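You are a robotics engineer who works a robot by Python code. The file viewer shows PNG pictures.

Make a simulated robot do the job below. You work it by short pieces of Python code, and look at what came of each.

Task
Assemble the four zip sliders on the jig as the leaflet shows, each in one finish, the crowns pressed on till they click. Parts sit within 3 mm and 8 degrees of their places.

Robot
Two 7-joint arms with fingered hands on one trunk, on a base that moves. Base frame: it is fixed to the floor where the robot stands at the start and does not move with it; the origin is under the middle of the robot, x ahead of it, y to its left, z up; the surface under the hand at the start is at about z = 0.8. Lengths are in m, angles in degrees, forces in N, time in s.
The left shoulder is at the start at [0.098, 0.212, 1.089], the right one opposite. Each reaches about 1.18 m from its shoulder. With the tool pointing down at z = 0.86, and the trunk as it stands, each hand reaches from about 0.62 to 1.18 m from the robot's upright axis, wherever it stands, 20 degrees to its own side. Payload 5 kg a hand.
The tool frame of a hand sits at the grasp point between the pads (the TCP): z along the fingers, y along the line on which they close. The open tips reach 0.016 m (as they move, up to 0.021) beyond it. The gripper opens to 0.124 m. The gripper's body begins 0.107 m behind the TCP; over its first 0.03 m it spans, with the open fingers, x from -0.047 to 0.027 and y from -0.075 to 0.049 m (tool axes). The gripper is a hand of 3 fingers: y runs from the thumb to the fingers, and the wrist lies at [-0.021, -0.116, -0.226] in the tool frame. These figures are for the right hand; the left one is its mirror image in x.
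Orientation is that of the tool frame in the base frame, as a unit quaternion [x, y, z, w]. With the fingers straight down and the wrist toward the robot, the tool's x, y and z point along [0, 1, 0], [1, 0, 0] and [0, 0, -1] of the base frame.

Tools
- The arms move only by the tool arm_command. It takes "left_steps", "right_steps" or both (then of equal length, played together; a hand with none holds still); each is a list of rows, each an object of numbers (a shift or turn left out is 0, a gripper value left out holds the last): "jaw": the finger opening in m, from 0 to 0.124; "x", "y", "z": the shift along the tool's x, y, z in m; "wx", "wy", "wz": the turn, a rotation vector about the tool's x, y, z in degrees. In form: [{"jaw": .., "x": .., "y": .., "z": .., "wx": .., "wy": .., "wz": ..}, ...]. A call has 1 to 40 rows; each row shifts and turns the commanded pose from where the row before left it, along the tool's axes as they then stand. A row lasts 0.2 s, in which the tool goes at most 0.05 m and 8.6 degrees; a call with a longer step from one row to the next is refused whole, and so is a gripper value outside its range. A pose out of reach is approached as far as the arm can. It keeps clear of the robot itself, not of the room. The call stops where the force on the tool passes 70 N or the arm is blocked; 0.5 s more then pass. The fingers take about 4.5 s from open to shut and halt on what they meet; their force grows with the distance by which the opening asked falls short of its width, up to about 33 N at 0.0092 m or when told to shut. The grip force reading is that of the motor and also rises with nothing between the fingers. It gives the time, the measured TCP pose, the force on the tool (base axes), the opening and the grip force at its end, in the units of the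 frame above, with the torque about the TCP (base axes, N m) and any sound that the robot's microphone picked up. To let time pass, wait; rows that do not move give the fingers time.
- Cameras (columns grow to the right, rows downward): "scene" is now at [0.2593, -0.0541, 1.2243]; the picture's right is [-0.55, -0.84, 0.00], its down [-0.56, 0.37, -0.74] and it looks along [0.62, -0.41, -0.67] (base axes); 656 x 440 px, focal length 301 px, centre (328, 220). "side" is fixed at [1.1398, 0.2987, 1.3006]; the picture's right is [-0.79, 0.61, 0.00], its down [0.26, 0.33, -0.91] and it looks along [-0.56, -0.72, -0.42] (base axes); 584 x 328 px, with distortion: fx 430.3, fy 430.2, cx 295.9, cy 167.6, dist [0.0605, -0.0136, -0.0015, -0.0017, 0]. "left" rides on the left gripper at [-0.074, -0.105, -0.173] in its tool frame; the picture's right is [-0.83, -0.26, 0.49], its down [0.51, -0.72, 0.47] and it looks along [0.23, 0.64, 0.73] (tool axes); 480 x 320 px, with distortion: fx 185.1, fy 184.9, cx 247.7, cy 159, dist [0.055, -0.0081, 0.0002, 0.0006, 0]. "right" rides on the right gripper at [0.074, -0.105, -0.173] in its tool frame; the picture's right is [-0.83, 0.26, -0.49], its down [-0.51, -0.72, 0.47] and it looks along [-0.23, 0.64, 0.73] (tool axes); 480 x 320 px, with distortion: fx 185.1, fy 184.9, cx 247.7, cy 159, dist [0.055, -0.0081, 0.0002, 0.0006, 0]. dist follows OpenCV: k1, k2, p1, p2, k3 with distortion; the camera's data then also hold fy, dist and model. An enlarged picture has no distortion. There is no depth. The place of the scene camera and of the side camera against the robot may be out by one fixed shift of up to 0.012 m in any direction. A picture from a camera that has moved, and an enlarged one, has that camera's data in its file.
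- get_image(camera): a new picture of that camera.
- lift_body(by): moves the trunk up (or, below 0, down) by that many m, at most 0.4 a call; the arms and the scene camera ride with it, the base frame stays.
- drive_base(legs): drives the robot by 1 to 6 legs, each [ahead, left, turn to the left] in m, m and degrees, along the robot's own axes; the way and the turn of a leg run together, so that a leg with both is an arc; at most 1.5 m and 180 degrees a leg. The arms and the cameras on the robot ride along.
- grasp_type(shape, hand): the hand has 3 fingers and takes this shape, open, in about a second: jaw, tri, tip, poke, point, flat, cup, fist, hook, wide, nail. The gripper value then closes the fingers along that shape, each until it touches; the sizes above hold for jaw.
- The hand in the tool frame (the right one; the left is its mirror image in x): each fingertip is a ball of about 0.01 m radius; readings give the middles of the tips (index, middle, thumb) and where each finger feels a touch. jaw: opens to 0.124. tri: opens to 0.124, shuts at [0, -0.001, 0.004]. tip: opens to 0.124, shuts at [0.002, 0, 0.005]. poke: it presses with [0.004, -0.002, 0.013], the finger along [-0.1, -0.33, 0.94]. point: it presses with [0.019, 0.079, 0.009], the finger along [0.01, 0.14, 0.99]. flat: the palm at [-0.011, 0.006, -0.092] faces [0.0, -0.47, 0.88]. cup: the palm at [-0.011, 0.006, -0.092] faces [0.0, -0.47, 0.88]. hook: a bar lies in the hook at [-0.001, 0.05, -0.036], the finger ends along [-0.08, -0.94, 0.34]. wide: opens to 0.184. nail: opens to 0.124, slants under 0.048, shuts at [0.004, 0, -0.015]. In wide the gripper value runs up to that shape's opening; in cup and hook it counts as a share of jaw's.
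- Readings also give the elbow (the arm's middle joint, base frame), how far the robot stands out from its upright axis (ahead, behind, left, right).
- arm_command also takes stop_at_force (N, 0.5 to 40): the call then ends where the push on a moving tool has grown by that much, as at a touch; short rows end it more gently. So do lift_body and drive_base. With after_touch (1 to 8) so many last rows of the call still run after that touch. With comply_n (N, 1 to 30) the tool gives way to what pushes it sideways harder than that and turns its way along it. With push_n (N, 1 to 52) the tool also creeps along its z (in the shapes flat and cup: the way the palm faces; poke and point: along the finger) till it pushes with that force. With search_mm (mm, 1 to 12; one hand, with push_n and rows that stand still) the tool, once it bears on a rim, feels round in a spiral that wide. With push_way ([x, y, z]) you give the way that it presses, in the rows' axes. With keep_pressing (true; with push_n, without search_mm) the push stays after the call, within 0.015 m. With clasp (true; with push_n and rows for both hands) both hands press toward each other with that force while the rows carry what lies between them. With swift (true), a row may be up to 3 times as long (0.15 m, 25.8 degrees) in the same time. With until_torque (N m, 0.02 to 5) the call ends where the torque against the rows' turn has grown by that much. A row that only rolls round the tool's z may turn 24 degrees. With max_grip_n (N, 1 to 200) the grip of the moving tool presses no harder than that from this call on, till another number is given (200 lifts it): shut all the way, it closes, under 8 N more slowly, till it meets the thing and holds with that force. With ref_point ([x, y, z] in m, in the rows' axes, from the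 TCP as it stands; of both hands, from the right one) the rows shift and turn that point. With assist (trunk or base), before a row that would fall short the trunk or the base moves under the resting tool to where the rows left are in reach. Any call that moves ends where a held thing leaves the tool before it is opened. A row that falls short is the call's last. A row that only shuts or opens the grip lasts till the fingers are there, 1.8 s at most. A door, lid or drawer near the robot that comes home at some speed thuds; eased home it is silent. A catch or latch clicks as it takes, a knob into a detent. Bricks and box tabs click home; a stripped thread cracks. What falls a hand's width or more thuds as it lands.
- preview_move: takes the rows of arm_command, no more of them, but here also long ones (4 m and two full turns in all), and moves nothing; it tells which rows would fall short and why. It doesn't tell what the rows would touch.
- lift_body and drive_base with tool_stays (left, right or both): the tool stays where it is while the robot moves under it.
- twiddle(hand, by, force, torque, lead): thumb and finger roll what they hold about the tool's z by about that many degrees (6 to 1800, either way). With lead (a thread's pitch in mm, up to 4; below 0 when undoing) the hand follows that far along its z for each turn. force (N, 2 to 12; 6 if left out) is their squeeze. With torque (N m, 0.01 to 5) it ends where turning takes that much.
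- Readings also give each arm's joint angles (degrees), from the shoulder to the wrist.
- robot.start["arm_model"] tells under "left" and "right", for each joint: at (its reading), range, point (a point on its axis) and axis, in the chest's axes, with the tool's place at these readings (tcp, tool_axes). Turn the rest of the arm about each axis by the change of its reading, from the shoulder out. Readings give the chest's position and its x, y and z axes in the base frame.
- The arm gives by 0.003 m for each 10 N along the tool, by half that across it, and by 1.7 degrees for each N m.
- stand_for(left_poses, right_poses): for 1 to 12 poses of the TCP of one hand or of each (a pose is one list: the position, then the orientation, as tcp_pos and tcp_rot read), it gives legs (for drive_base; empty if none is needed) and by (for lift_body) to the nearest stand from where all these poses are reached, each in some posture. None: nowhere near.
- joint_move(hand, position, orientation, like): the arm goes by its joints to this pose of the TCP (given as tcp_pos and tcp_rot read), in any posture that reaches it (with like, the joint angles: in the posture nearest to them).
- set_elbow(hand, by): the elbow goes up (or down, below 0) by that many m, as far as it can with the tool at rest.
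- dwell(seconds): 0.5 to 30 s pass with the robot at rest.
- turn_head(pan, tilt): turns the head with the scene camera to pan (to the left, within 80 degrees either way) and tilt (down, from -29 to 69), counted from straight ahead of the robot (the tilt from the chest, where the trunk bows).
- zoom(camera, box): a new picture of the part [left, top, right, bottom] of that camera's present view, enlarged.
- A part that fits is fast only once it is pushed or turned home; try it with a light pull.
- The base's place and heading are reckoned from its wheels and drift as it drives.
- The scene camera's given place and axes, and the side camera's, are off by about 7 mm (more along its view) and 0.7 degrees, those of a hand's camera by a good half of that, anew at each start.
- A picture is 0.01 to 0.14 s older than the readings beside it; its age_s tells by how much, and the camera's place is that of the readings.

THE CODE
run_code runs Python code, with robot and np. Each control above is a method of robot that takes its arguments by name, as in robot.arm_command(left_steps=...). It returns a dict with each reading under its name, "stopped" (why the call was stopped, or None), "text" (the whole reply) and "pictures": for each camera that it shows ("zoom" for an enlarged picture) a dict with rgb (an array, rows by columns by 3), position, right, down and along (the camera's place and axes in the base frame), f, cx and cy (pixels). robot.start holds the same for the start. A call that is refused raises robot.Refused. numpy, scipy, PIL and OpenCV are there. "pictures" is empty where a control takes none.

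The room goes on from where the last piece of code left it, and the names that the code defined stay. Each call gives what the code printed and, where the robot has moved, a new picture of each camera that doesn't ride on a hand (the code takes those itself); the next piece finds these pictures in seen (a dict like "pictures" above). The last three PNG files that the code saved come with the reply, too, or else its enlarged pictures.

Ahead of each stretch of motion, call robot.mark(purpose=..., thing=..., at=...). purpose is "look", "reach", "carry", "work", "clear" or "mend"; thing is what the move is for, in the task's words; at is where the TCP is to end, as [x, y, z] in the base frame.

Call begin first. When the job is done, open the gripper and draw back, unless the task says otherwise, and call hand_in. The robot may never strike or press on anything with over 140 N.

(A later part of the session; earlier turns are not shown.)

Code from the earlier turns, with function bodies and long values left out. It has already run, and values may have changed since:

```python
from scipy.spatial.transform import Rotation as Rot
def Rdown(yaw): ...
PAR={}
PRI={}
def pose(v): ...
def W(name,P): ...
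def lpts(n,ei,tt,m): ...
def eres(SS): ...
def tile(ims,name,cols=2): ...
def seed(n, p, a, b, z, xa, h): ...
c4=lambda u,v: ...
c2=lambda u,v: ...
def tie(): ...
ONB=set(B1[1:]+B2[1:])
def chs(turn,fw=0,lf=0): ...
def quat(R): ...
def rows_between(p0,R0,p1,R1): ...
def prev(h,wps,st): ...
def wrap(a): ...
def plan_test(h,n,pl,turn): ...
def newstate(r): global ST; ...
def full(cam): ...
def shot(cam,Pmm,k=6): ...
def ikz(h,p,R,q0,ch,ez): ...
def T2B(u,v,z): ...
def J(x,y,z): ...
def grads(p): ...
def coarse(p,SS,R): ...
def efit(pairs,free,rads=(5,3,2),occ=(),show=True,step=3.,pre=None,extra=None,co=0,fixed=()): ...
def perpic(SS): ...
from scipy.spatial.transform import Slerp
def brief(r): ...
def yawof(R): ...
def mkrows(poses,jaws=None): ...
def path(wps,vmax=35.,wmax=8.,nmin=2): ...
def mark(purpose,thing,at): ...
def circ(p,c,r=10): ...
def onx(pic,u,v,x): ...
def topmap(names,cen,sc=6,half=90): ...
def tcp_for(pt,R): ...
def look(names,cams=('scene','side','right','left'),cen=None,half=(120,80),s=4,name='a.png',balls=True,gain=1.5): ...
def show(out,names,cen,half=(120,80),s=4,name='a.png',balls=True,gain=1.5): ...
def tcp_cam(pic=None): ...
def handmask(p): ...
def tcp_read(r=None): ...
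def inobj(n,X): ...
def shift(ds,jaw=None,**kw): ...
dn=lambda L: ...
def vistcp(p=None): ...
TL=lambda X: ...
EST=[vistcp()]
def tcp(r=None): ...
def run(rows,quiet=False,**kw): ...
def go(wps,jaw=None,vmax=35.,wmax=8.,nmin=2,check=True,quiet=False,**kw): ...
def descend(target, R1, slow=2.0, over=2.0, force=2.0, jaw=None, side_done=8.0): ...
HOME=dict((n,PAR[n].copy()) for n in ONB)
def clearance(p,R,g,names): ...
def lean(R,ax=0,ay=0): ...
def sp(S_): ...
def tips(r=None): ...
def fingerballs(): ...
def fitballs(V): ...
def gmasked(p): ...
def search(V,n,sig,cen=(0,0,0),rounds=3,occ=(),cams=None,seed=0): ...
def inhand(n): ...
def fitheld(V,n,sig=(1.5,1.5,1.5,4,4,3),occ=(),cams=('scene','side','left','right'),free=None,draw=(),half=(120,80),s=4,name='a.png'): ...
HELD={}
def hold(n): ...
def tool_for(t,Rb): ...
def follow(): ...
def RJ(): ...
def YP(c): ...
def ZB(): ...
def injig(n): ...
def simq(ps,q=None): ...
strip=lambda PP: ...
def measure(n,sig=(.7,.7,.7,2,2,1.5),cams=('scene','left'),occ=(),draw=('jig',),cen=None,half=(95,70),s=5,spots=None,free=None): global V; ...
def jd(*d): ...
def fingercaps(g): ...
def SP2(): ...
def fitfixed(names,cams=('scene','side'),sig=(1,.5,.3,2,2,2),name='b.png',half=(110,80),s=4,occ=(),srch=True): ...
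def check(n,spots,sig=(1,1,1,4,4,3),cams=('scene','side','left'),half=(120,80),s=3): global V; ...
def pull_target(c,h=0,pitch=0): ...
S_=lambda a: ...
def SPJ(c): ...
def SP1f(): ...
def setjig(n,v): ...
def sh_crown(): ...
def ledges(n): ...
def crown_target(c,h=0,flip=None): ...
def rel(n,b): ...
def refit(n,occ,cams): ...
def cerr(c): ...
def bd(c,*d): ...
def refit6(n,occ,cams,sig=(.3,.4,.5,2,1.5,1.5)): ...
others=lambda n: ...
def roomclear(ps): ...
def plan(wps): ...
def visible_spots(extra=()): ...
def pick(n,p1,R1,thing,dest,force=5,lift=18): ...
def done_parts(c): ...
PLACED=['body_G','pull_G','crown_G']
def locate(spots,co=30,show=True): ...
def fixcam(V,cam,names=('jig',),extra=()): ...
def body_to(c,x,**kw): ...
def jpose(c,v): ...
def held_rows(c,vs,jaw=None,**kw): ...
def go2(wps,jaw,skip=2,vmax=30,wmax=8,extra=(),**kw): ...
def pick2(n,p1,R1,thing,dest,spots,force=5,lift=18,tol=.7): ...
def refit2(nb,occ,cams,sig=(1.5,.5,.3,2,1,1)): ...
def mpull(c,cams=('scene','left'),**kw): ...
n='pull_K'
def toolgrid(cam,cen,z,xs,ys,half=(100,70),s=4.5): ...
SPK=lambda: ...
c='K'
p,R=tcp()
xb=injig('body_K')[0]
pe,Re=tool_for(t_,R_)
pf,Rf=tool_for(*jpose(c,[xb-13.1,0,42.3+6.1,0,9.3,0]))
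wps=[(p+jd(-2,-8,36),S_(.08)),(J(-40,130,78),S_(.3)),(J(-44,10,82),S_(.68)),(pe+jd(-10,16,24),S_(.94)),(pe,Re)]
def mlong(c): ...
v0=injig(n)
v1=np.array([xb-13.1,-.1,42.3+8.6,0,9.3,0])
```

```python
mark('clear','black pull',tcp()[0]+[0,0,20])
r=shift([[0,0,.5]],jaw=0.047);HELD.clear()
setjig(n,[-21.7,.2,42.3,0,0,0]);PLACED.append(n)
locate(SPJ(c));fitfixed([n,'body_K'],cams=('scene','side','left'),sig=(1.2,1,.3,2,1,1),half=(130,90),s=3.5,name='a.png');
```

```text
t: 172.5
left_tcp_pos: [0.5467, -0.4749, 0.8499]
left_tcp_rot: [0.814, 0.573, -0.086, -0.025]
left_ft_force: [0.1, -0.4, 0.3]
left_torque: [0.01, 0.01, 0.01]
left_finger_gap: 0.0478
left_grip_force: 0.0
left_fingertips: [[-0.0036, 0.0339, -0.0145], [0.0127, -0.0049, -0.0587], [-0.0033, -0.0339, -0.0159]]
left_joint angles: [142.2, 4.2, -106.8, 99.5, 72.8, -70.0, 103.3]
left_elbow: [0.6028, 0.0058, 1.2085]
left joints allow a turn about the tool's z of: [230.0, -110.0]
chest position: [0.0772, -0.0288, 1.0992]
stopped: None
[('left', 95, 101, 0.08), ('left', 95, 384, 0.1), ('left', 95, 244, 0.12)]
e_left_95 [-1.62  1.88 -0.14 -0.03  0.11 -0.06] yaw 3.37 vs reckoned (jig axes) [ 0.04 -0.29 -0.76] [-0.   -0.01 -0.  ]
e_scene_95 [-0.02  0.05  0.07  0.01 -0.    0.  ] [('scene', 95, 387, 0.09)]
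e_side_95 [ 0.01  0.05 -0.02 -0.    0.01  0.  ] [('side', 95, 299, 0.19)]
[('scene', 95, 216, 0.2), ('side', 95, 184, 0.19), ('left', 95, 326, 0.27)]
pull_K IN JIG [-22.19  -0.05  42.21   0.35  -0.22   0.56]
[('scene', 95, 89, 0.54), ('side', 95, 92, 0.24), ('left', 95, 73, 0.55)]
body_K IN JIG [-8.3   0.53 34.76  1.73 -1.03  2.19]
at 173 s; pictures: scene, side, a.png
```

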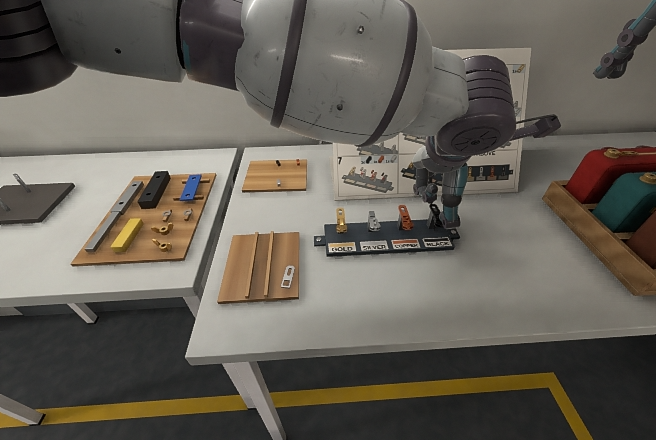

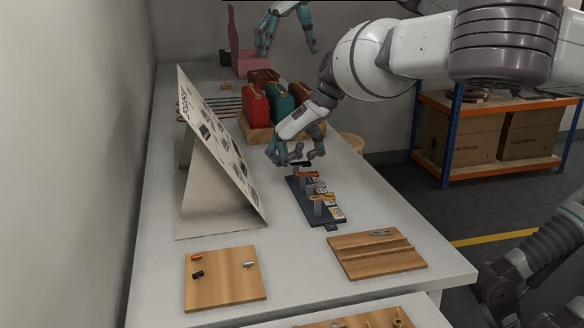

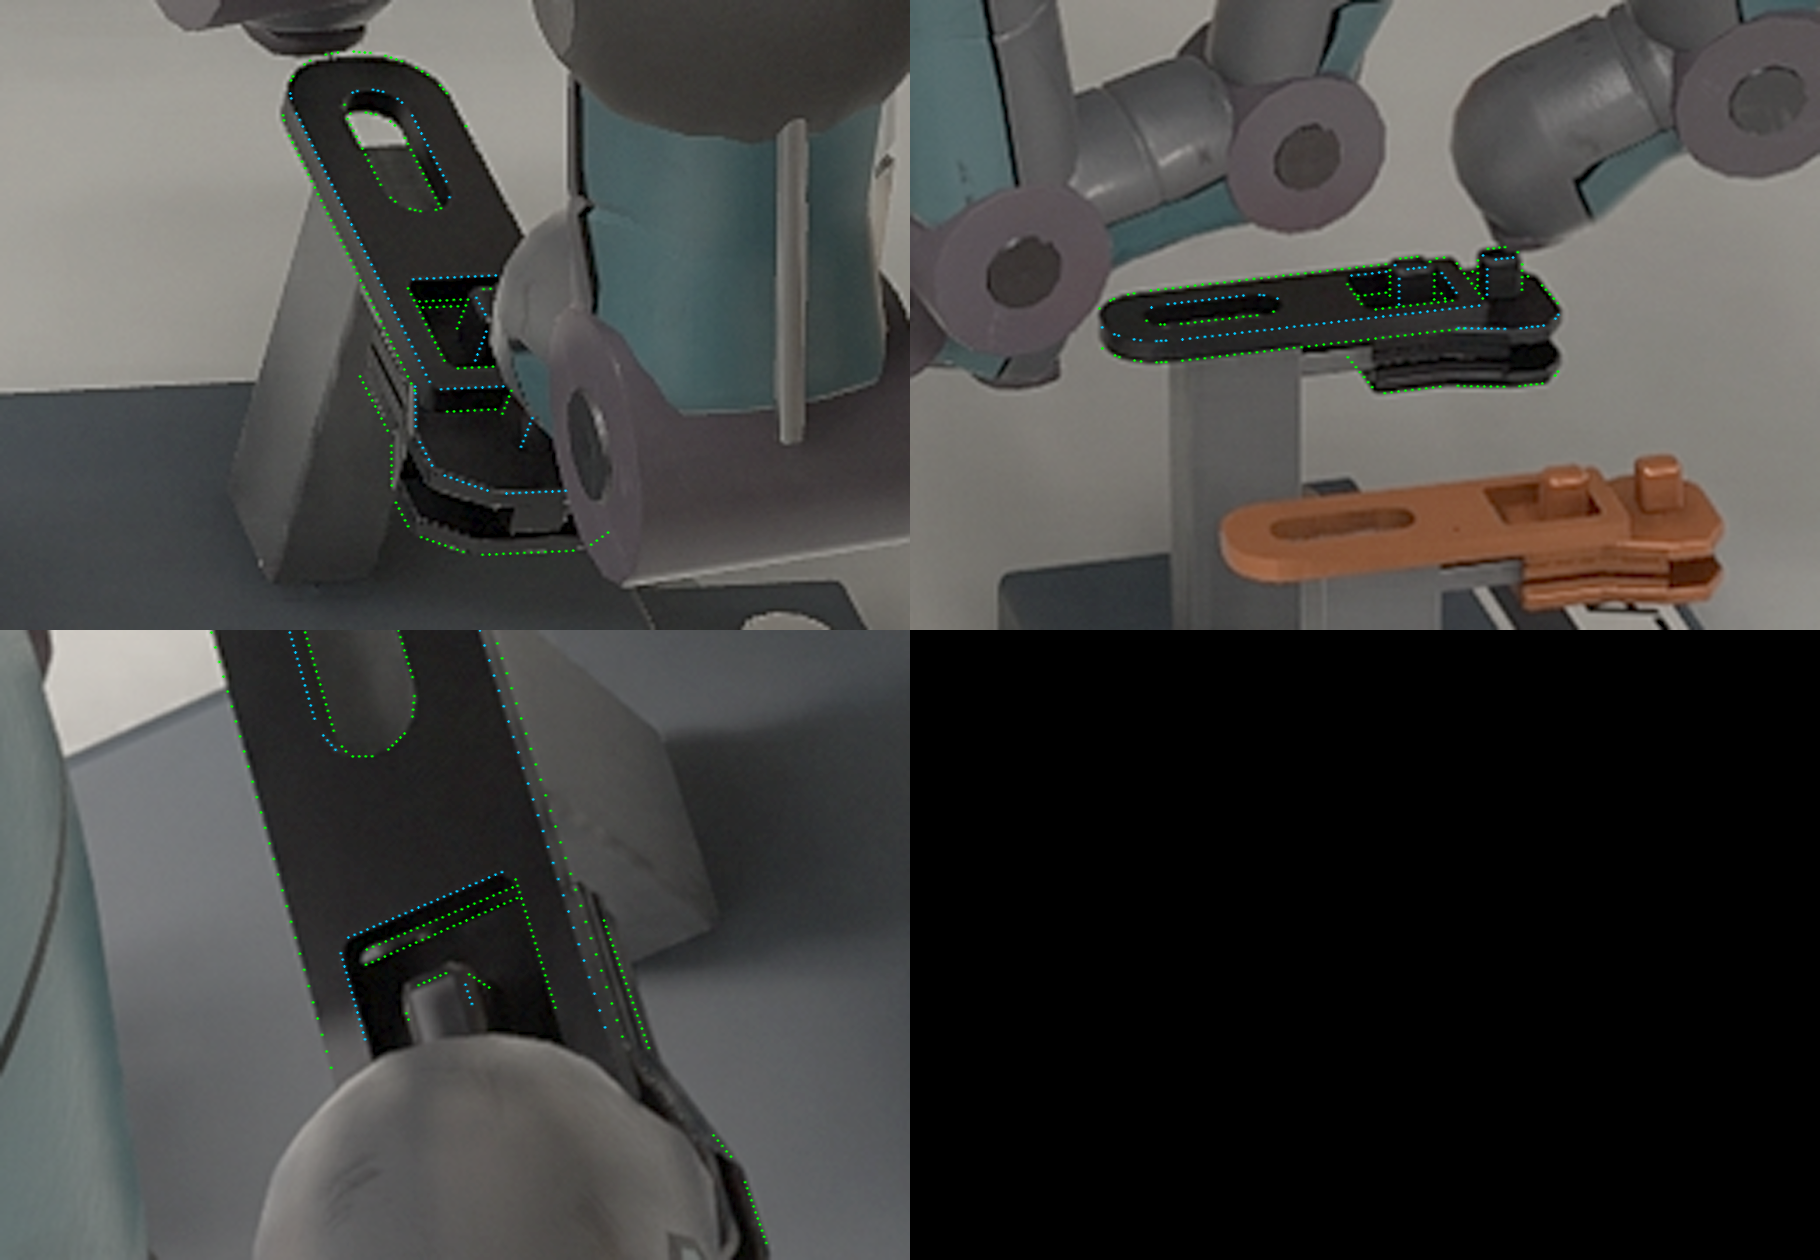

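```python
setjig('body_K',[-8.31,-.14,34.54,.34,.1,.8])
n='pull_S';NL=np.array([-.6,0,-5.1]);R1=lean(Rdown(PAR[n][3]+3),-.8,-6);p1=W(n,[23,0,0])-R1@NL;print(yawof(R1),clearance(p1,R1,48,['b2']))
p,R=tcp();sl=Slerp([0,1],Rot.from_matrix([R,R1]))
first=[(p+jd(1.5,0,4),R),(p+jd(3.5,0,13),R)]
wps=[(p+jd(2,6,32),S_(.05)),(p+jd(-10,40,42),S_(.2)),(J(-60,80,74),S_(.65)),(p1+jd(6,-16,40),S_(.95)),(p1+[0,0,11],R1)]
def chain(first,wps,vmax,wmax):
    keep=EST[0];EST[0]=first[-1];ps=first+path(wps,vmax,wmax,2);EST[0]=keep;return ps
ps=chain(first,wps,30,8);print(roomclear(ps),np.round(simq(ps)[-1][0]))
for q in ps: print(np.round(inobj('jig',q[0]),1),round(yawof(q[1]),1),clearance(q[0],q[1],48,PLACED+['b2']))
t=robot.preview_move(left_steps=mkrows(ps+[(p1-jd(4,0,2),R1)],[None]*(len(ps)+1)))['text'];print(t)
if 'every row' in t:
    mark('reach','silver pull',p1);r=run(mkrows(ps,[None]*len(ps)))
    SPS=lambda:SP2()+[(W(n,[23,0,0]),3,['b2']+([n] if n in ONB else []))]
    locate(SPS());V=look([n],cams=('side','left'),cen=W(n,[22,0,4]),half=(180,140),s=2.5);print(np.round((p1-tcp()[0])@Rdown(PAR[n][3]),2))
```

```text
-7.289055588139433 {}
[258, 263, 81, 103] [ 144.   42. -118.  136.   47.  -64.  100.]
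[  1.6 -90.1  43.9] 3.4 {'body_K': 5.9}
[  3.6 -90.1  52.9] 3.4 {}
[  3.  -87.   66.7] 3.0 {}
[ -3.6 -67.2  79.5] 1.9 {}
[-13.9 -39.4  81.8] 0.8 {}
[-24.  -13.   81.1] -0.1 {}
[-34.5  13.7  79.8] -1.1 {}
[-45.   40.3  77.9] -2.1 {}
[-55.   66.4  75.5] -3.0 {}
[-64.3  92.2  72. ] -4.0 {}
[-73.  119.4  63.9] -4.8 {}
[-81.  145.6  51.6] -5.7 {}
[-88.  167.4  36.5] -6.5 {}
[-93.5 182.6  15.6] -7.1 {}
[-95.6 187.8   3.4] -7.3 {}
every row is in reach
left fingertips at the last pose, as now bent (base frame): [[0.595, -0.198, 0.816], [0.571, -0.16, 0.856], [0.536, -0.163, 0.816]]
t: 175.9
left_tcp_pos: [0.5707, -0.1799, 0.8126]
left_tcp_rot: [0.87, 0.491, -0.044, 0.033]
left_ft_force: [-0.7, 0.2, 0.4]
left_torque: [0.0, -0.02, -0.01]
left_finger_gap: 0.0481
left_grip_force: 0.1
left_fingertips: [[-0.0036, 0.0339, -0.0145], [0.0134, -0.004, -0.0573], [-0.0031, -0.0347, -0.0162]]
left_joint angles: [143.4, 42.1, -117.6, 136.0, 46.4, -63.4, 99.4]
left_elbow: [0.6084, 0.3229, 1.1861]
left joints allow a turn about the tool's z of: [50.0, -90.0]
chest position: [0.078, -0.0287, 1.1006]
stopped: None
[('left', 96, 218, 0.85), ('left', 96, 219, 0.96), ('left', 96, 411, 0.12), ('left', 96, 193, 0.79)]
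e_left_96 [ 0.84  1.84  0.06  0.16  0.17 -0.01] yaw -7.36 vs reckoned (jig axes) [ 2.73  1.84 -1.69] [-0.27  0.09 -0.08]
[-2.3  -2.35  9.31]
at 176 s; pictures: scene, side, a.png
```

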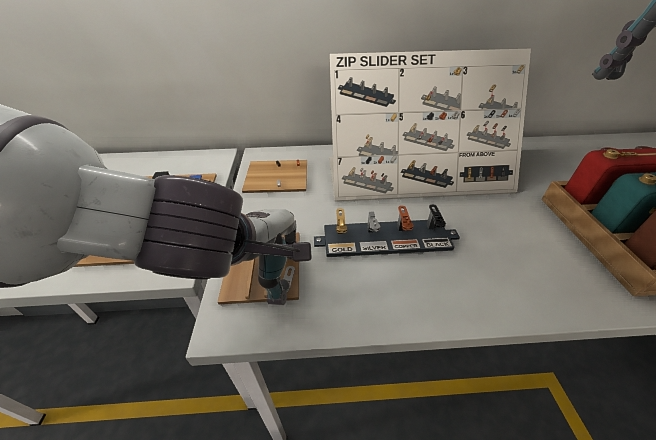

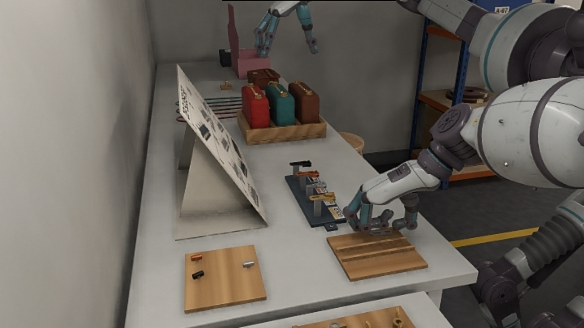

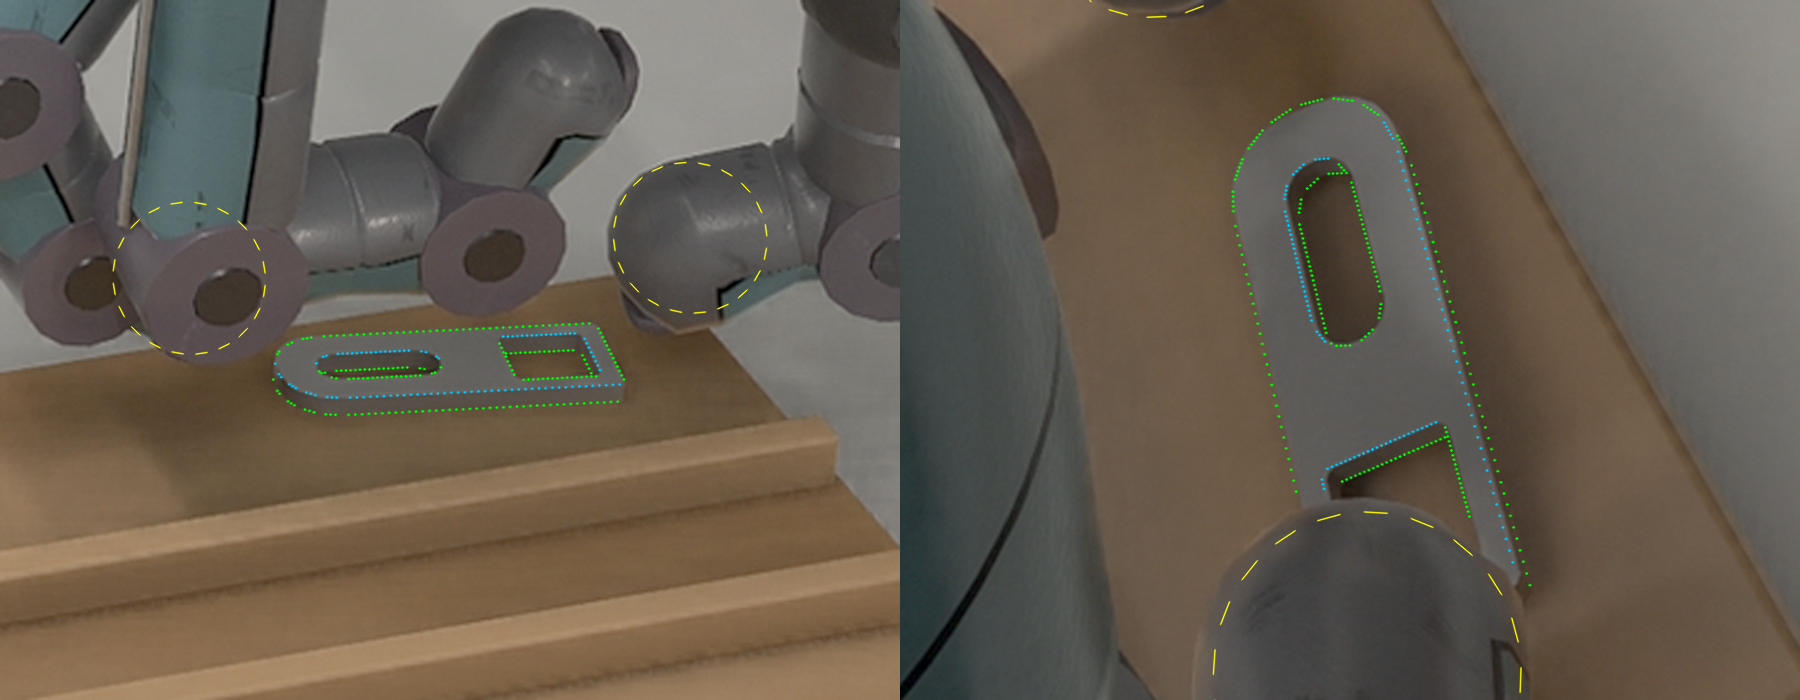

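```python
PRI[n]=(PAR[n].copy(),np.array([.5,.5,.3,1,1,1.]));handmask(V['left']);efit([(V[k],[n]) for k in V],{n:[0,1,3]},(4,2,1.5),step=2,show=False);del PRI[n];print(PAR[n])
p1=W(n,[23,0,0])-R1@NL
r=go([(p1+[0,0,4.5],R1)],vmax=4.5,quiet=True,stop_at_force=4)
locate(SPS());V=look([n],cams=('side','left'),cen=W(n,[22,0,4]),half=(180,140),s=2.5);print(np.round((p1-tcp()[0])@Rdown(PAR[n][3]),2))
```

```text
[ 547.9584 -168.1948  808.9117  -33.9189    0.        0.    ]
rows 3 read err mm [-1.5  -2.74  1.76] deg [ 0.22 -0.13 -0.1 ]
[('left', 97, 236, 0.56), ('left', 97, 233, 0.61), ('left', 97, 399, 0.12), ('left', 97, 207, 0.58)]
e_left_97 [ 1.28  1.54 -0.72  0.11  0.08  0.11] yaw -7.28 vs reckoned (jig axes) [-0.15 -0.77  0.86] [0.32 0.08 0.01]
[0.78 0.01 5.36]
at 177 s; pictures: scene, side, a.png
```

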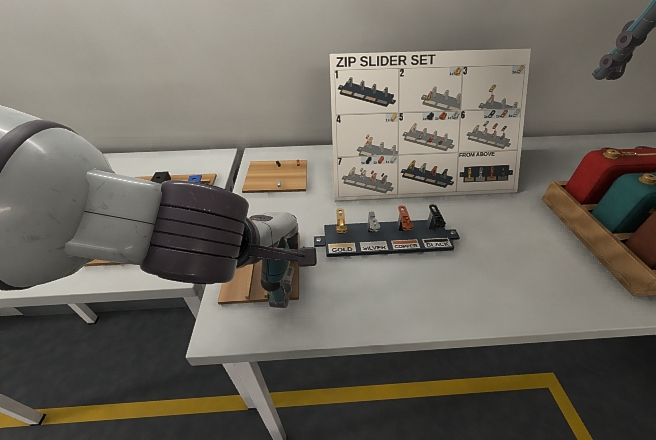

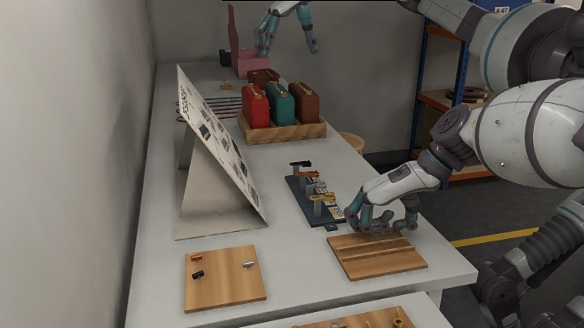

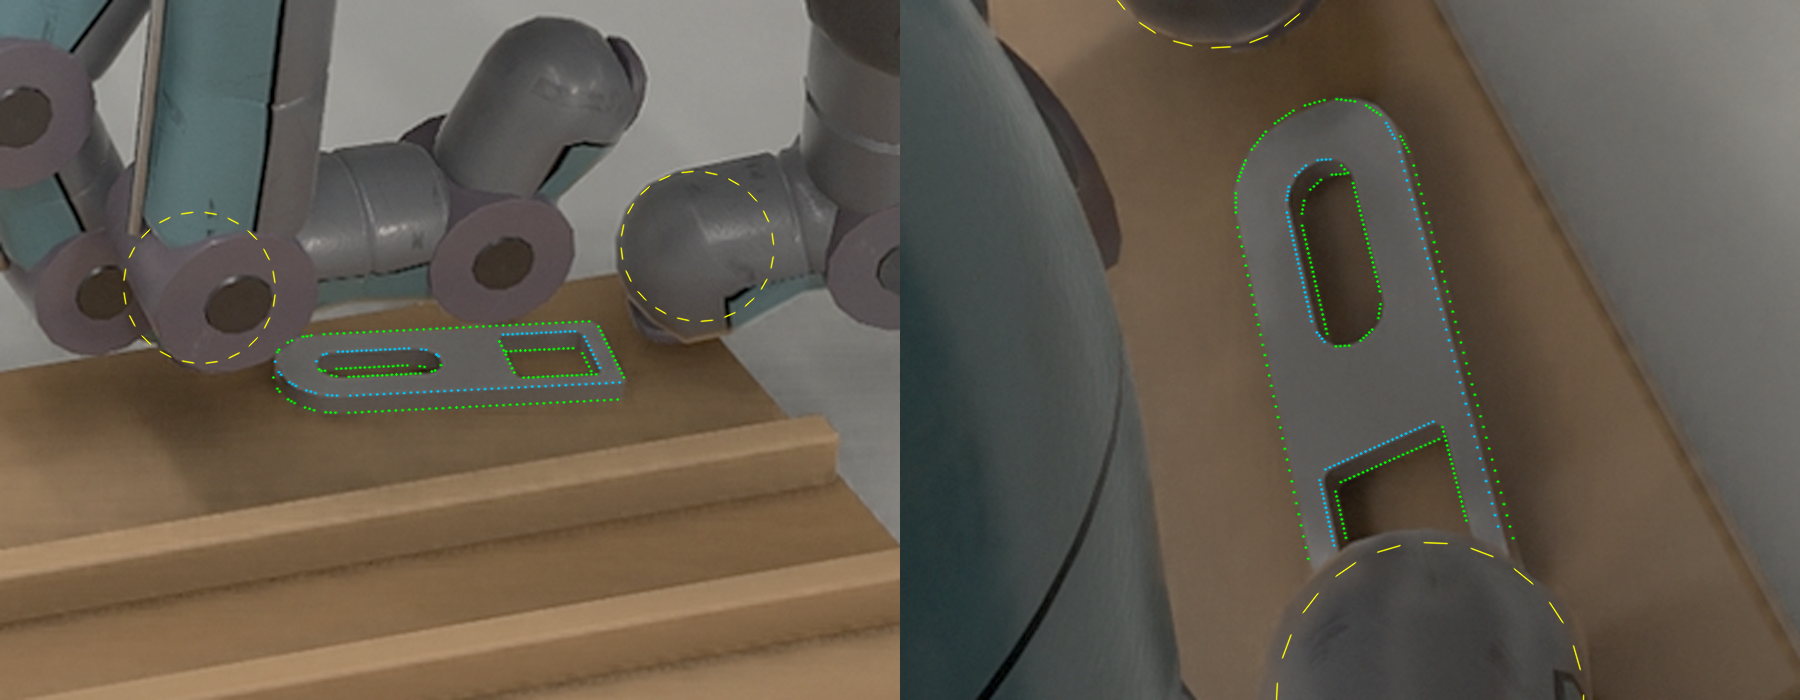

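```python
p,R=tcp();d=p1-p
r=shift([np.r_[d[:2]*.7,-2.2],[0,0,-1.6],[0,0,-.9],[0,0,-.7],[0,0,-.7],[0,0,-.7]],stop_at_force=2.5)
locate(SPS());V=look([n],cams=('side','left'),cen=W(n,[22,0,4]),half=(180,140),s=2.5)
p,R=tcp();print([np.round((W(n,q)-p)@R,2) for q in([0,0,0],[46,0,0])])
```

```text
t: 179.0
left_tcp_pos: [0.5663, -0.1825, 0.8036]
left_tcp_rot: [0.869, 0.492, -0.041, 0.03]
left_ft_force: [0.8, 0.2, 0.4]
left_torque: [0.04, 0.01, 0.0]
left_finger_gap: 0.0481
left_grip_force: 0.1
left_fingertips: [[-0.0036, 0.0339, -0.0145], [0.0134, -0.004, -0.0573], [-0.0029, -0.0336, -0.0155]]
left_touch: [-, -, [0.0024, -0.0258, -0.0064]]
left_joint angles: [142.2, 41.3, -117.6, 136.0, 45.3, -64.4, 100.1]
left_elbow: [0.612, 0.3115, 1.1794]
left joints allow a turn about the tool's z of: [50.0, -90.0]
chest position: [0.0778, -0.0287, 1.1006]
stopped in row 6 (left hand): the force on the tool changed by as much as was asked; the commanded pose now lies on the row's line, as far along as the tool got
stopped: stopped in row 6 (left hand): the force on the tool changed by as much as was asked; the commanded pose now lies on the row's line, as far along as the tool got
[('left', 98, 234, 0.55), ('left', 98, 218, 0.72), ('left', 98, 405, 0.13), ('left', 98, 196, 0.66)]
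e_left_98 [0.51 0.56 0.21 0.13 0.09 0.07] yaw -7.3 vs reckoned (jig axes) [-0.22  1.1   0.01] [0.08 0.13 0.07]
[array([  1.4 , -23.2 ,  -5.22]), array([-0.96, 22.73, -4.46])]
at 179 s; pictures: scene, side, a.png
```

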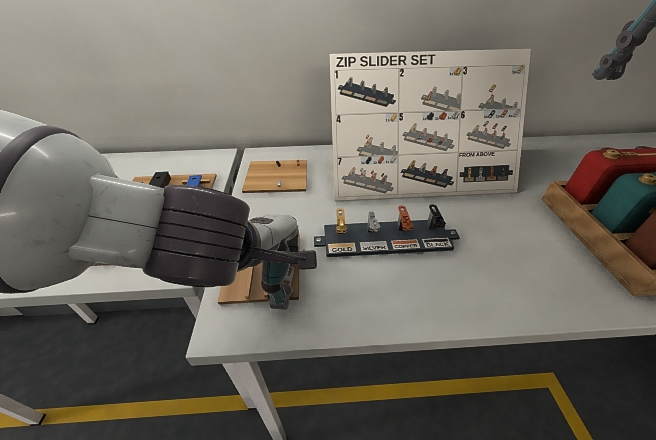

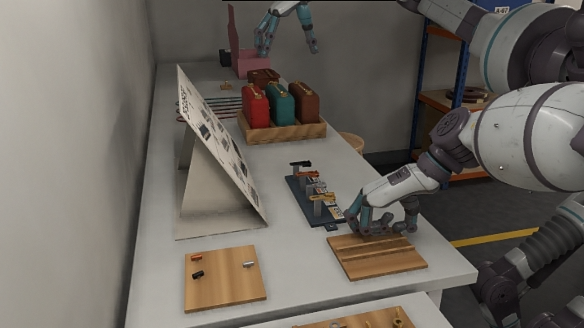

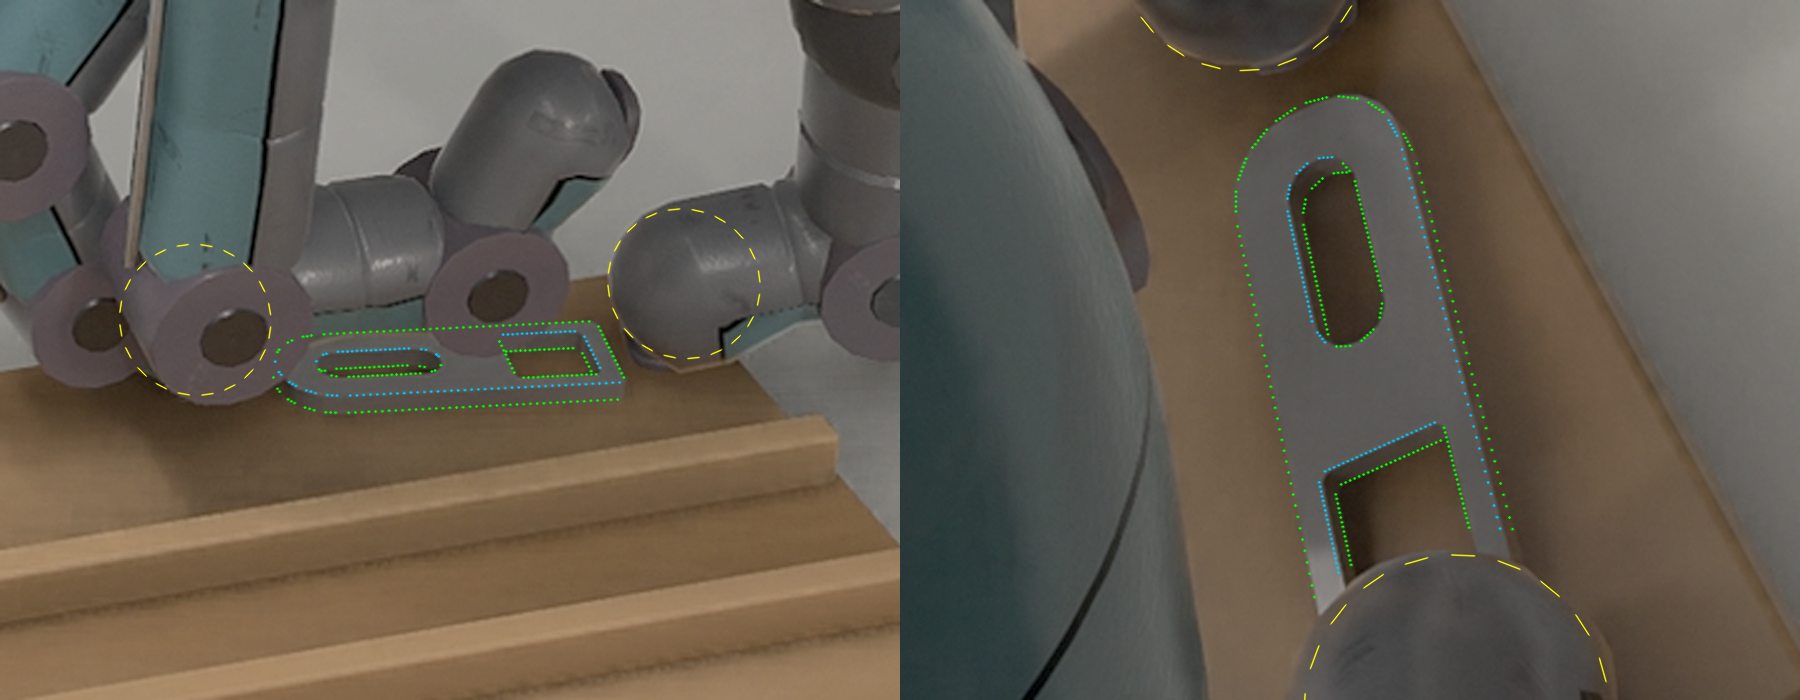

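```python
r=run([dict(x=0.),dict(x=0.),dict(jaw=0.0),dict(jaw=0.0)],max_grip_n=5,push_n=3)
if 0.034<r['left_finger_gap']<0.046:
    locate(SP2())
    ONB.discard(n);HOME[n]=PAR[n].copy();hold(n)
    mark('carry','silver pull',J(0.5,30,39))
    r=shift([[0,0,4],[0,0,8]])
    check(n,SP2(),(1.2,1.2,1.2,3,3,8),cams=('side','left'),half=(180,140),s=2.5)
```

```text
t: 181.1
left_tcp_pos: [0.5661, -0.1826, 0.8031]
left_tcp_rot: [0.869, 0.492, -0.041, 0.03]
left_ft_force: [0.1, 0.5, 3.5]
left_mean force: [0.15, 0.01, 2.84]
left_torque: [0.02, 0.08, -0.04]
left_finger_gap: 0.0384
left_grip_force: 5.4
left_fingertips: [[-0.0037, 0.0288, -0.0159], [0.0139, -0.0053, -0.0662], [-0.0027, -0.0301, -0.0169]]
left_touch: [[0.0008, 0.0231, -0.0058], -, [0.0018, -0.0219, -0.006]]
left_joint angles: [142.1, 41.3, -117.6, 136.0, 45.2, -64.4, 100.1]
left_elbow: [0.6146, 0.3132, 1.1776]
left joints allow a turn about the tool's z of: [50.0, -90.0]
chest position: [0.0776, -0.0286, 1.1006]
stopped: None
[('left', 99, 204, 0.55), ('left', 99, 200, 0.72), ('left', 99, 407, 0.21)]
e_left_99 [-0.3   0.83 -0.09  0.04 -0.04  0.15] yaw -7.22 vs reckoned (jig axes) [-0.65  1.11 -0.01] [ 0.05 -0.02  0.15]
t: 181.9
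left_tcp_pos: [0.567, -0.1814, 0.8133]
left_tcp_rot: [0.869, 0.492, -0.041, 0.03]
left_ft_force: [0.5, -0.5, 0.2]
left_torque: [0.02, 0.0, -0.02]
left_finger_gap: 0.0377
left_grip_force: 5.0
left_fingertips: [[-0.0037, 0.0288, -0.0159], [0.0126, -0.0035, -0.0688], [-0.0027, -0.0312, -0.0159]]
left_touch: [[0.0021, 0.0224, -0.0055], -, [0.0017, -0.0225, -0.0055]]
left_joint angles: [143.0, 41.6, -116.8, 136.3, 46.7, -64.7, 99.4]
left_elbow: [0.6114, 0.3166, 1.1837]
left joints allow a turn about the tool's z of: [50.0, -90.0]
chest position: [0.0776, -0.0286, 1.1006]
stopped: None
[('left', 100, 44, 0.94), ('left', 100, 40, 0.98), ('left', 100, 420, 0.13)]
e_left_100 [ 0.93  2.21  1.21 -0.01  0.08 -0.01] yaw -7.42 vs reckoned (jig axes) [ 0.31  0.44 -1.03] [-0.07  0.1  -0.2 ]
n 581 median|r| 0.11
  pull_S [ 548.14 -168.06  819.41  -33.82   -0.81    0.44] +- [0.04 0.05 0.06 0.11 0.13 0.29]
[('side', 100, 247, 0.13), ('left', 100, 334, 0.26)]
score 1606 in tool [  1.3  -22.75  -5.21] balls [[51.7, -1.7, 9.7], [-7.6, -3.0, 10.9]]
inhand rot [  92.8   -0.2 -173.8]
at 182 s; pictures: scene, side, a.png
```

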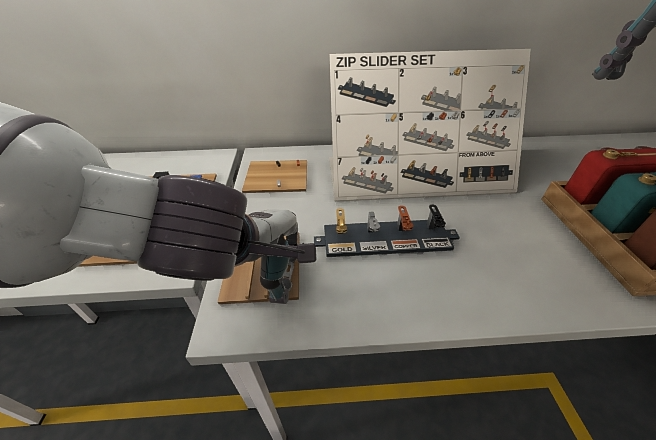

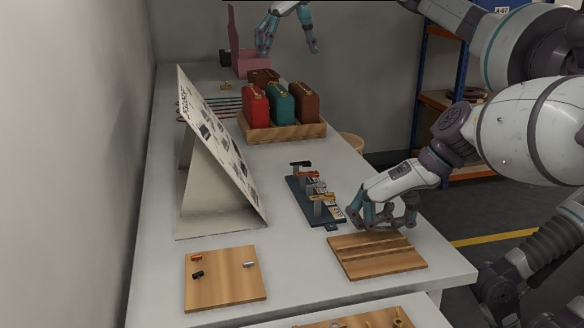

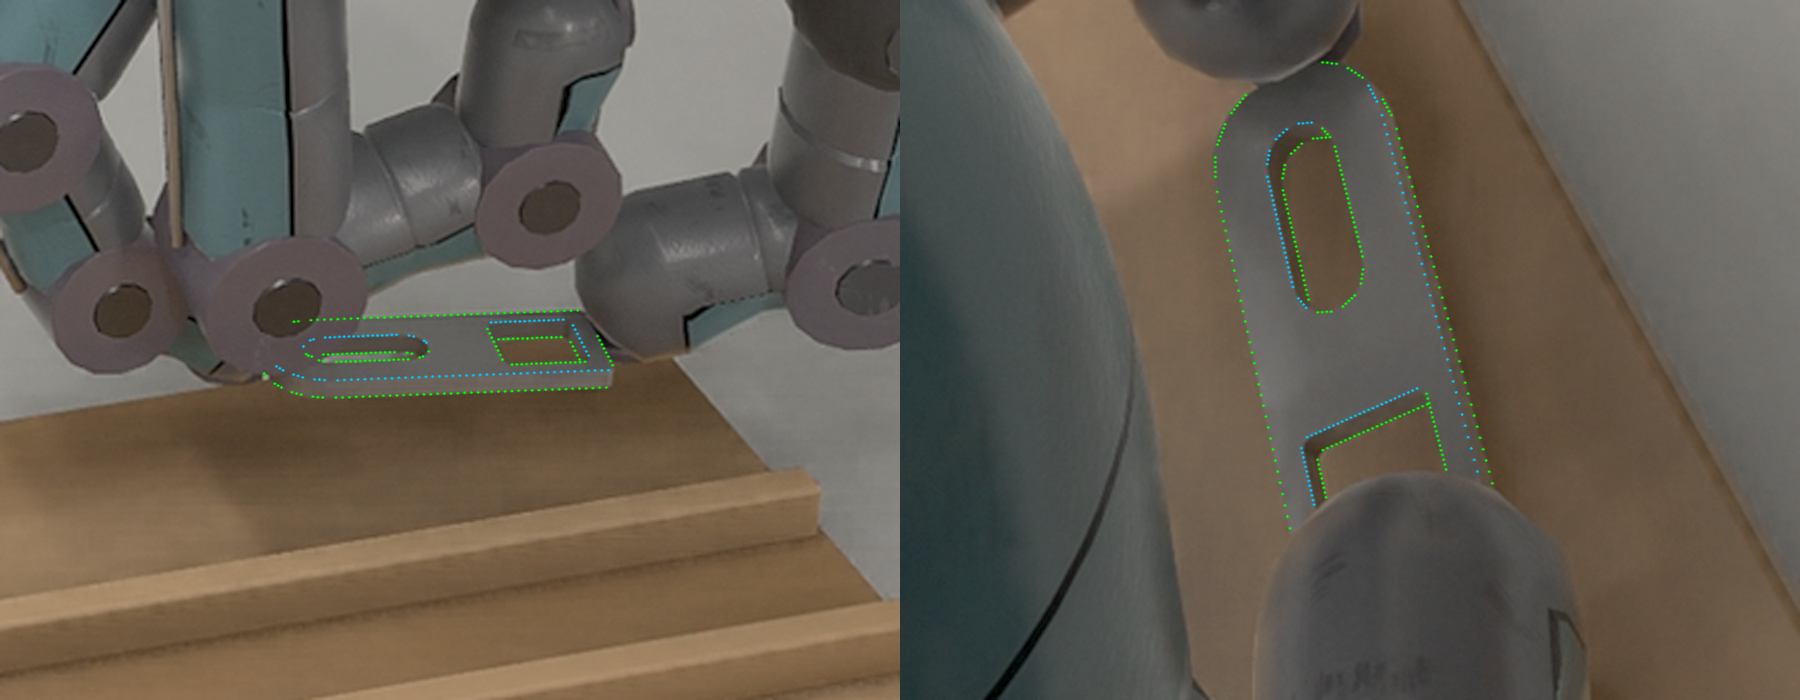

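```python
c='S';p,R=tcp();xb=injig('body_S')[0]
pe,Re=tool_for(*jpose(c,[xb-13.0,0,42.3+13,0,9.6,0]));pf,Rf=tool_for(*jpose(c,[xb-13.0,0,42.3+6.3,0,9.6,0]));sl=Slerp([0,1],Rot.from_matrix([R,Re]))
wps=[(p+jd(4,-10,36),S_(.12)),(J(-58,115,80),S_(.55)),(pe+jd(-10,16,26),S_(.92)),(pe,Re)]
ps=path(wps,26,7,2)
for q in ps: print(np.round(inobj('jig',q[0]),1),round(yawof(q[1]),1),clearance(q[0],q[1],38,PLACED+['b2']))
if plan(wps):
    mark('carry','silver pull',pf)
    r=go(wps,vmax=26,wmax=7);mlong(c)
```

```text
[-95.3 185.4  14.9] -7.1 {}
[-92.3 178.2  37.1] -6.3 {}
[-86.3 165.9  53.8] -5.0 {}
[-76.1 146.9  68.9] -3.7 {}
[-64.2 125.8  78.5] -2.4 {}
[-52.3 105.8  79.9] -1.3 {}
[-37.8  84.8  78.8] -0.2 {}
[-22.8  64.2  76.5] 0.9 {}
[-10.5  46.7  72.9] 2.0 {}
[-2.3 33.9 57.5] 2.7 {}
[ 0.5 29.3 46.5] 2.9 {}
room [256, 262, 82, 102] q [ 144.   18. -109.  109.   73.  -68.   98.] min elbow z 1.2 True
t: 184.6
left_tcp_pos: [0.594, -0.3631, 0.8591]
left_tcp_rot: [0.816, 0.57, -0.086, -0.037]
left_ft_force: [0.4, 0.1, 0.3]
left_torque: [0.02, 0.02, 0.0]
left_finger_gap: 0.0377
left_grip_force: 5.3
left_fingertips: [[-0.0037, 0.0288, -0.0159], [0.0126, -0.0035, -0.0688], [-0.0027, -0.0312, -0.0159]]
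left_touch: [[0.0032, 0.022, -0.0056], -, [0.0027, -0.0228, -0.0058]]
left_joint angles: [144.0, 17.8, -108.8, 109.4, 72.5, -68.3, 98.8]
left_elbow: [0.6233, 0.1211, 1.2236]
left joints allow a turn about the tool's z of: [240.0, -130.0]
chest position: [0.0779, -0.0285, 1.1007]
stopped: None
rows 11 read err mm [ 0.27 -0.28  0.48] deg [-0.13 -0.53 -0.  ]
[('left', 101, 217, 0.09), ('left', 101, 337, 0.08), ('left', 101, 63, 0.28)]
e_left_101 [-0.03  0.49  0.02  0.08  0.02  0.04] yaw 2.99 vs reckoned (jig axes) [-0.08  0.58  0.51] [ 0.16 -0.49  0.04]
e_scene_101 [ 0.13 -0.04 -0.11  0.    0.01 -0.01] [('scene', 101, 346, 0.1), ('scene', 101, 506, 0.11)]
e_side_101 [ 0.02  0.04 -0.04 -0.   -0.   -0.  ] [('side', 101, 376, 0.19)]
n 519 median|r| 0.09
  pull_S [ 572.68 -354.7   866.85  -23.44    9.1     0.27] +- [0.05 0.06 0.07 0.12 0.15 0.3 ]
[('side', 101, 239, 0.11), ('left', 101, 280, 0.25)]
score 1342 in tool [  1.32 -22.64  -5.1 ] balls [[50.9, -1.6, 9.8], [-7.6, -3.1, 11.2]]
IN JIG [-21.21   0.55  55.49   0.07   9.1    0.27] inhand rot [  92.8   -0.2 -173.7]
bar vs body x -13.06 bar height 13.24 gap over post edge [7.49 7.54]
at 185 s; pictures: scene, side, a.png
```

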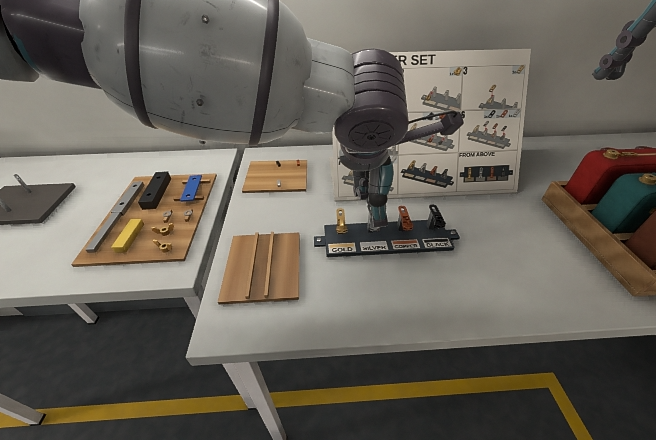

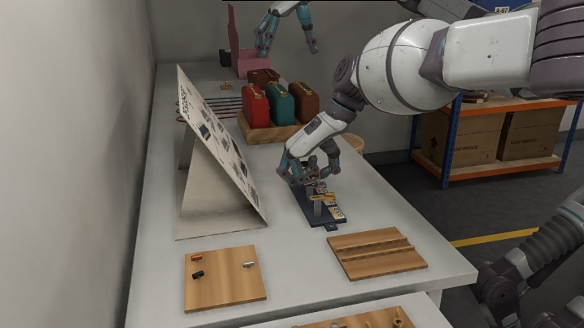

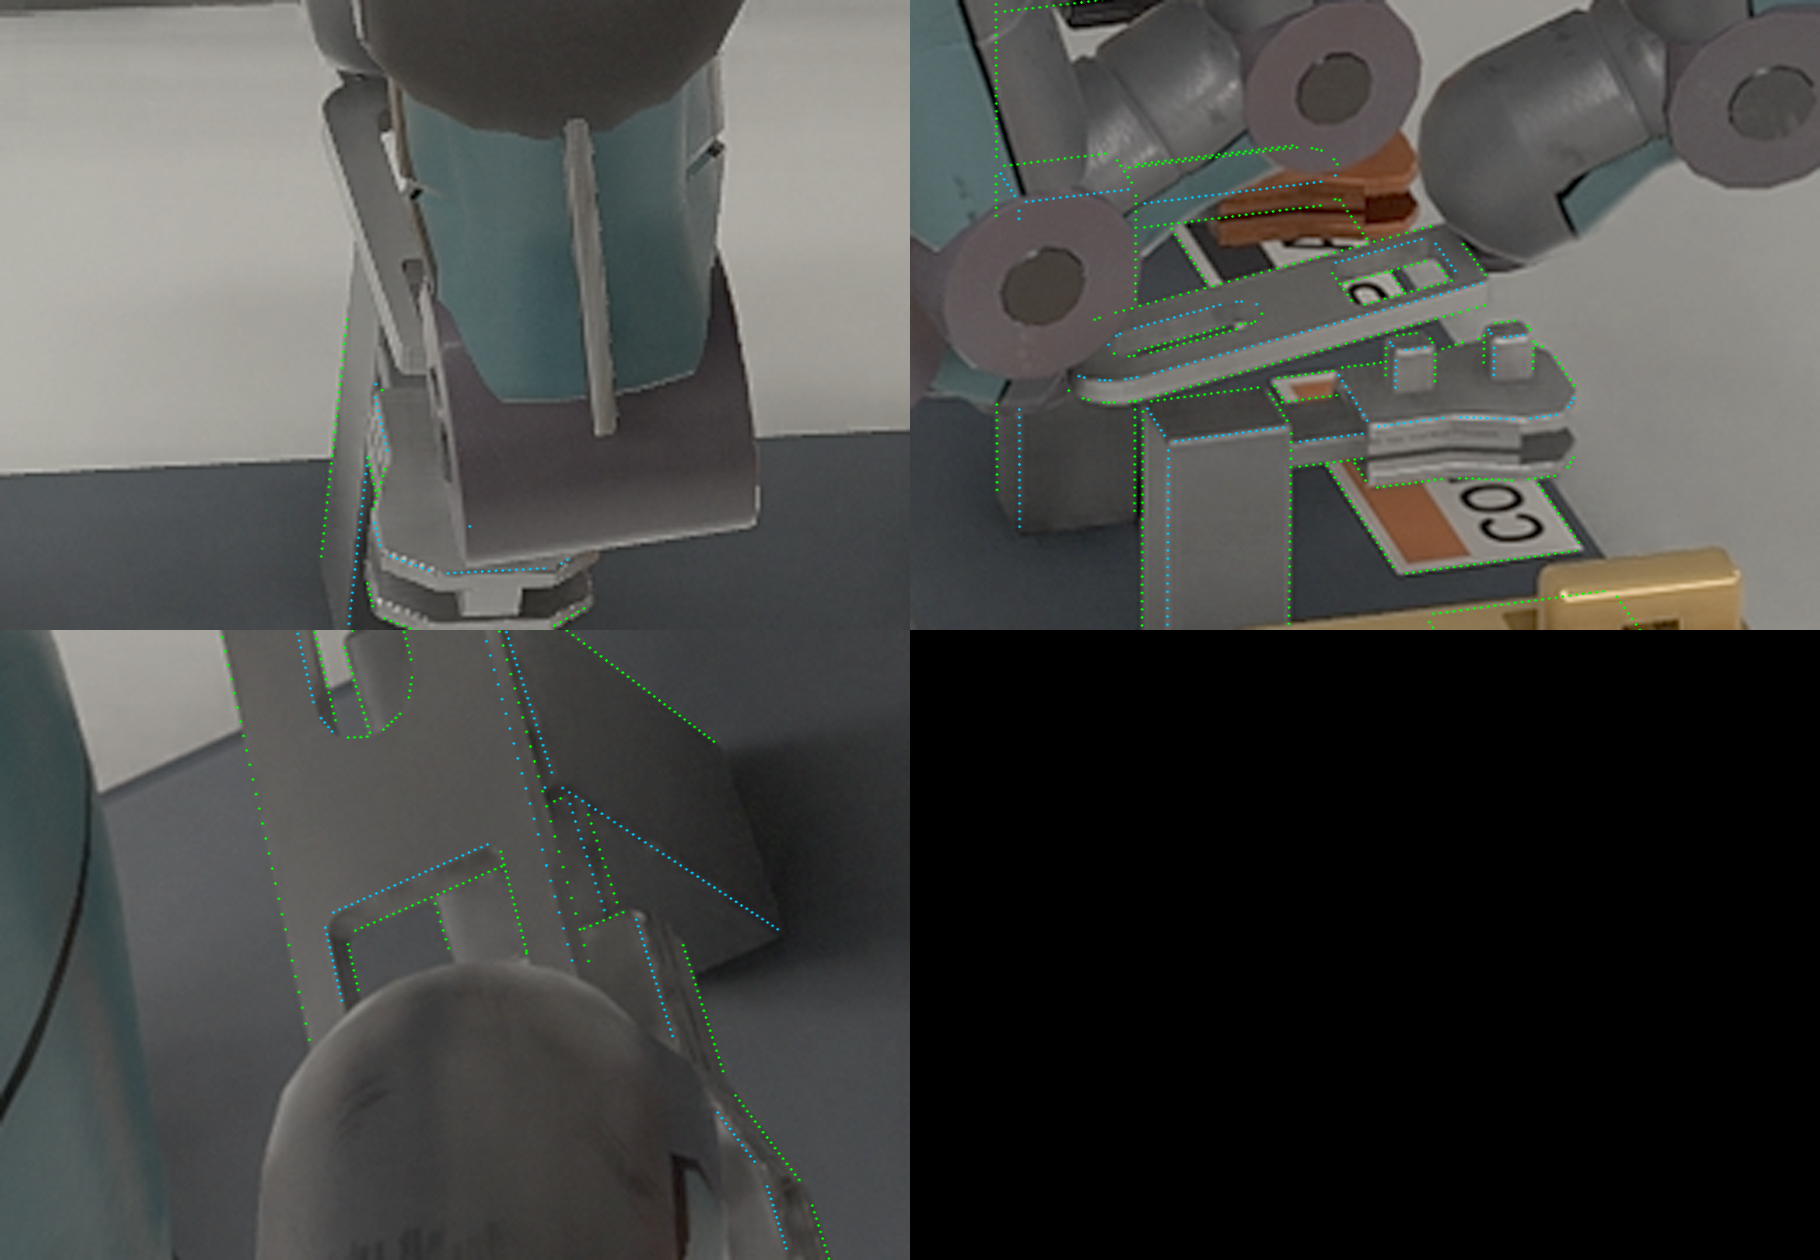

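```python
r=shift([jd(.1,-.1,-3),jd(.1,-.1,-2.0)],stop_at_force=3,quiet=True);mlong(c)
v=injig(n);dx=xb-12.9-v[0];dy=-v[1];dz=42.25+6.4-v[2];print(dx,dy,dz)
if abs(dx)<1.5 and abs(dy)<1.5 and dz<-.4:
    r=shift([jd(.6*dx,.5*dy,dz*.55),jd(0,0,dz*.45)],stop_at_force=3,quiet=True);mlong(c)
```

```text
[('left', 102, 216, 0.08), ('left', 102, 335, 0.06), ('left', 102, 56, 0.15)]
e_left_102 [-0.65  1.41  0.61  0.12  0.07 -0.03] yaw 2.99 vs reckoned (jig axes) [-0.23  0.06  0.25] [-0.09 -0.05  0.02]
e_scene_102 [ 0.11  0.08 -0.01 -0.01  0.01 -0.01] [('scene', 102, 410, 0.1), ('scene', 102, 503, 0.11)]
e_side_102 [-0.01  0.02 -0.   -0.    0.01  0.  ] [('side', 102, 386, 0.16)]
n 529 median|r| 0.14
  pull_S [ 572.53 -354.81  862.18  -23.45    9.07    0.01] +- [0.04 0.05 0.06 0.1  0.14 0.29]
[('side', 102, 237, 0.12), ('left', 102, 292, 0.32)]
score 1440 in tool [  1.28 -22.71  -5.19] balls [[51.0, -1.8, 9.7], [-7.5, -3.3, 10.8]]
IN JIG [-21.3    0.39  50.83   0.06   9.07   0.01] inhand rot [  92.8   -0.2 -173.8]
bar vs body x -13.15 bar height 8.58 gap over post edge [2.86 2.86]
0.2497863309516184 -0.3862135083057723 -2.1813740996165976
[('left', 103, 180, 0.09), ('left', 103, 309, 0.07), ('left', 103, 47, 0.19)]
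e_left_103 [ 0.27  1.5  -0.04  0.03  0.01 -0.05] yaw 2.96 vs reckoned (jig axes) [ 0.14 -1.29 -0.26] [-0.04  0.45 -0.02]
e_scene_103 [ 0.18  0.05  0.01 -0.    0.02 -0.01] [('scene', 103, 441, 0.09), ('scene', 103, 502, 0.11)]
e_side_103 [ 0.05  0.1  -0.04 -0.01  0.   -0.  ] [('side', 103, 369, 0.19)]
n 555 median|r| 0.15
  pull_S [ 572.33 -356.28  859.77  -23.45    9.51    0.31] +- [0.04 0.05 0.06 0.1  0.14 0.3 ]
[('side', 103, 242, 0.14), ('left', 103, 313, 0.3)]
score 1528 in tool [  1.33 -22.65  -5.06] balls [[51.0, -1.7, 9.8], [-7.5, -3.2, 11.1]]
IN JIG [-20.91  -1.05  48.41   0.06   9.51   0.31] inhand rot [  92.8   -0.2 -173.5]
bar vs body x -12.75 bar height 6.16 gap over post edge [0.21 0.26]
at 186 s; pictures: scene, side, a.png
```

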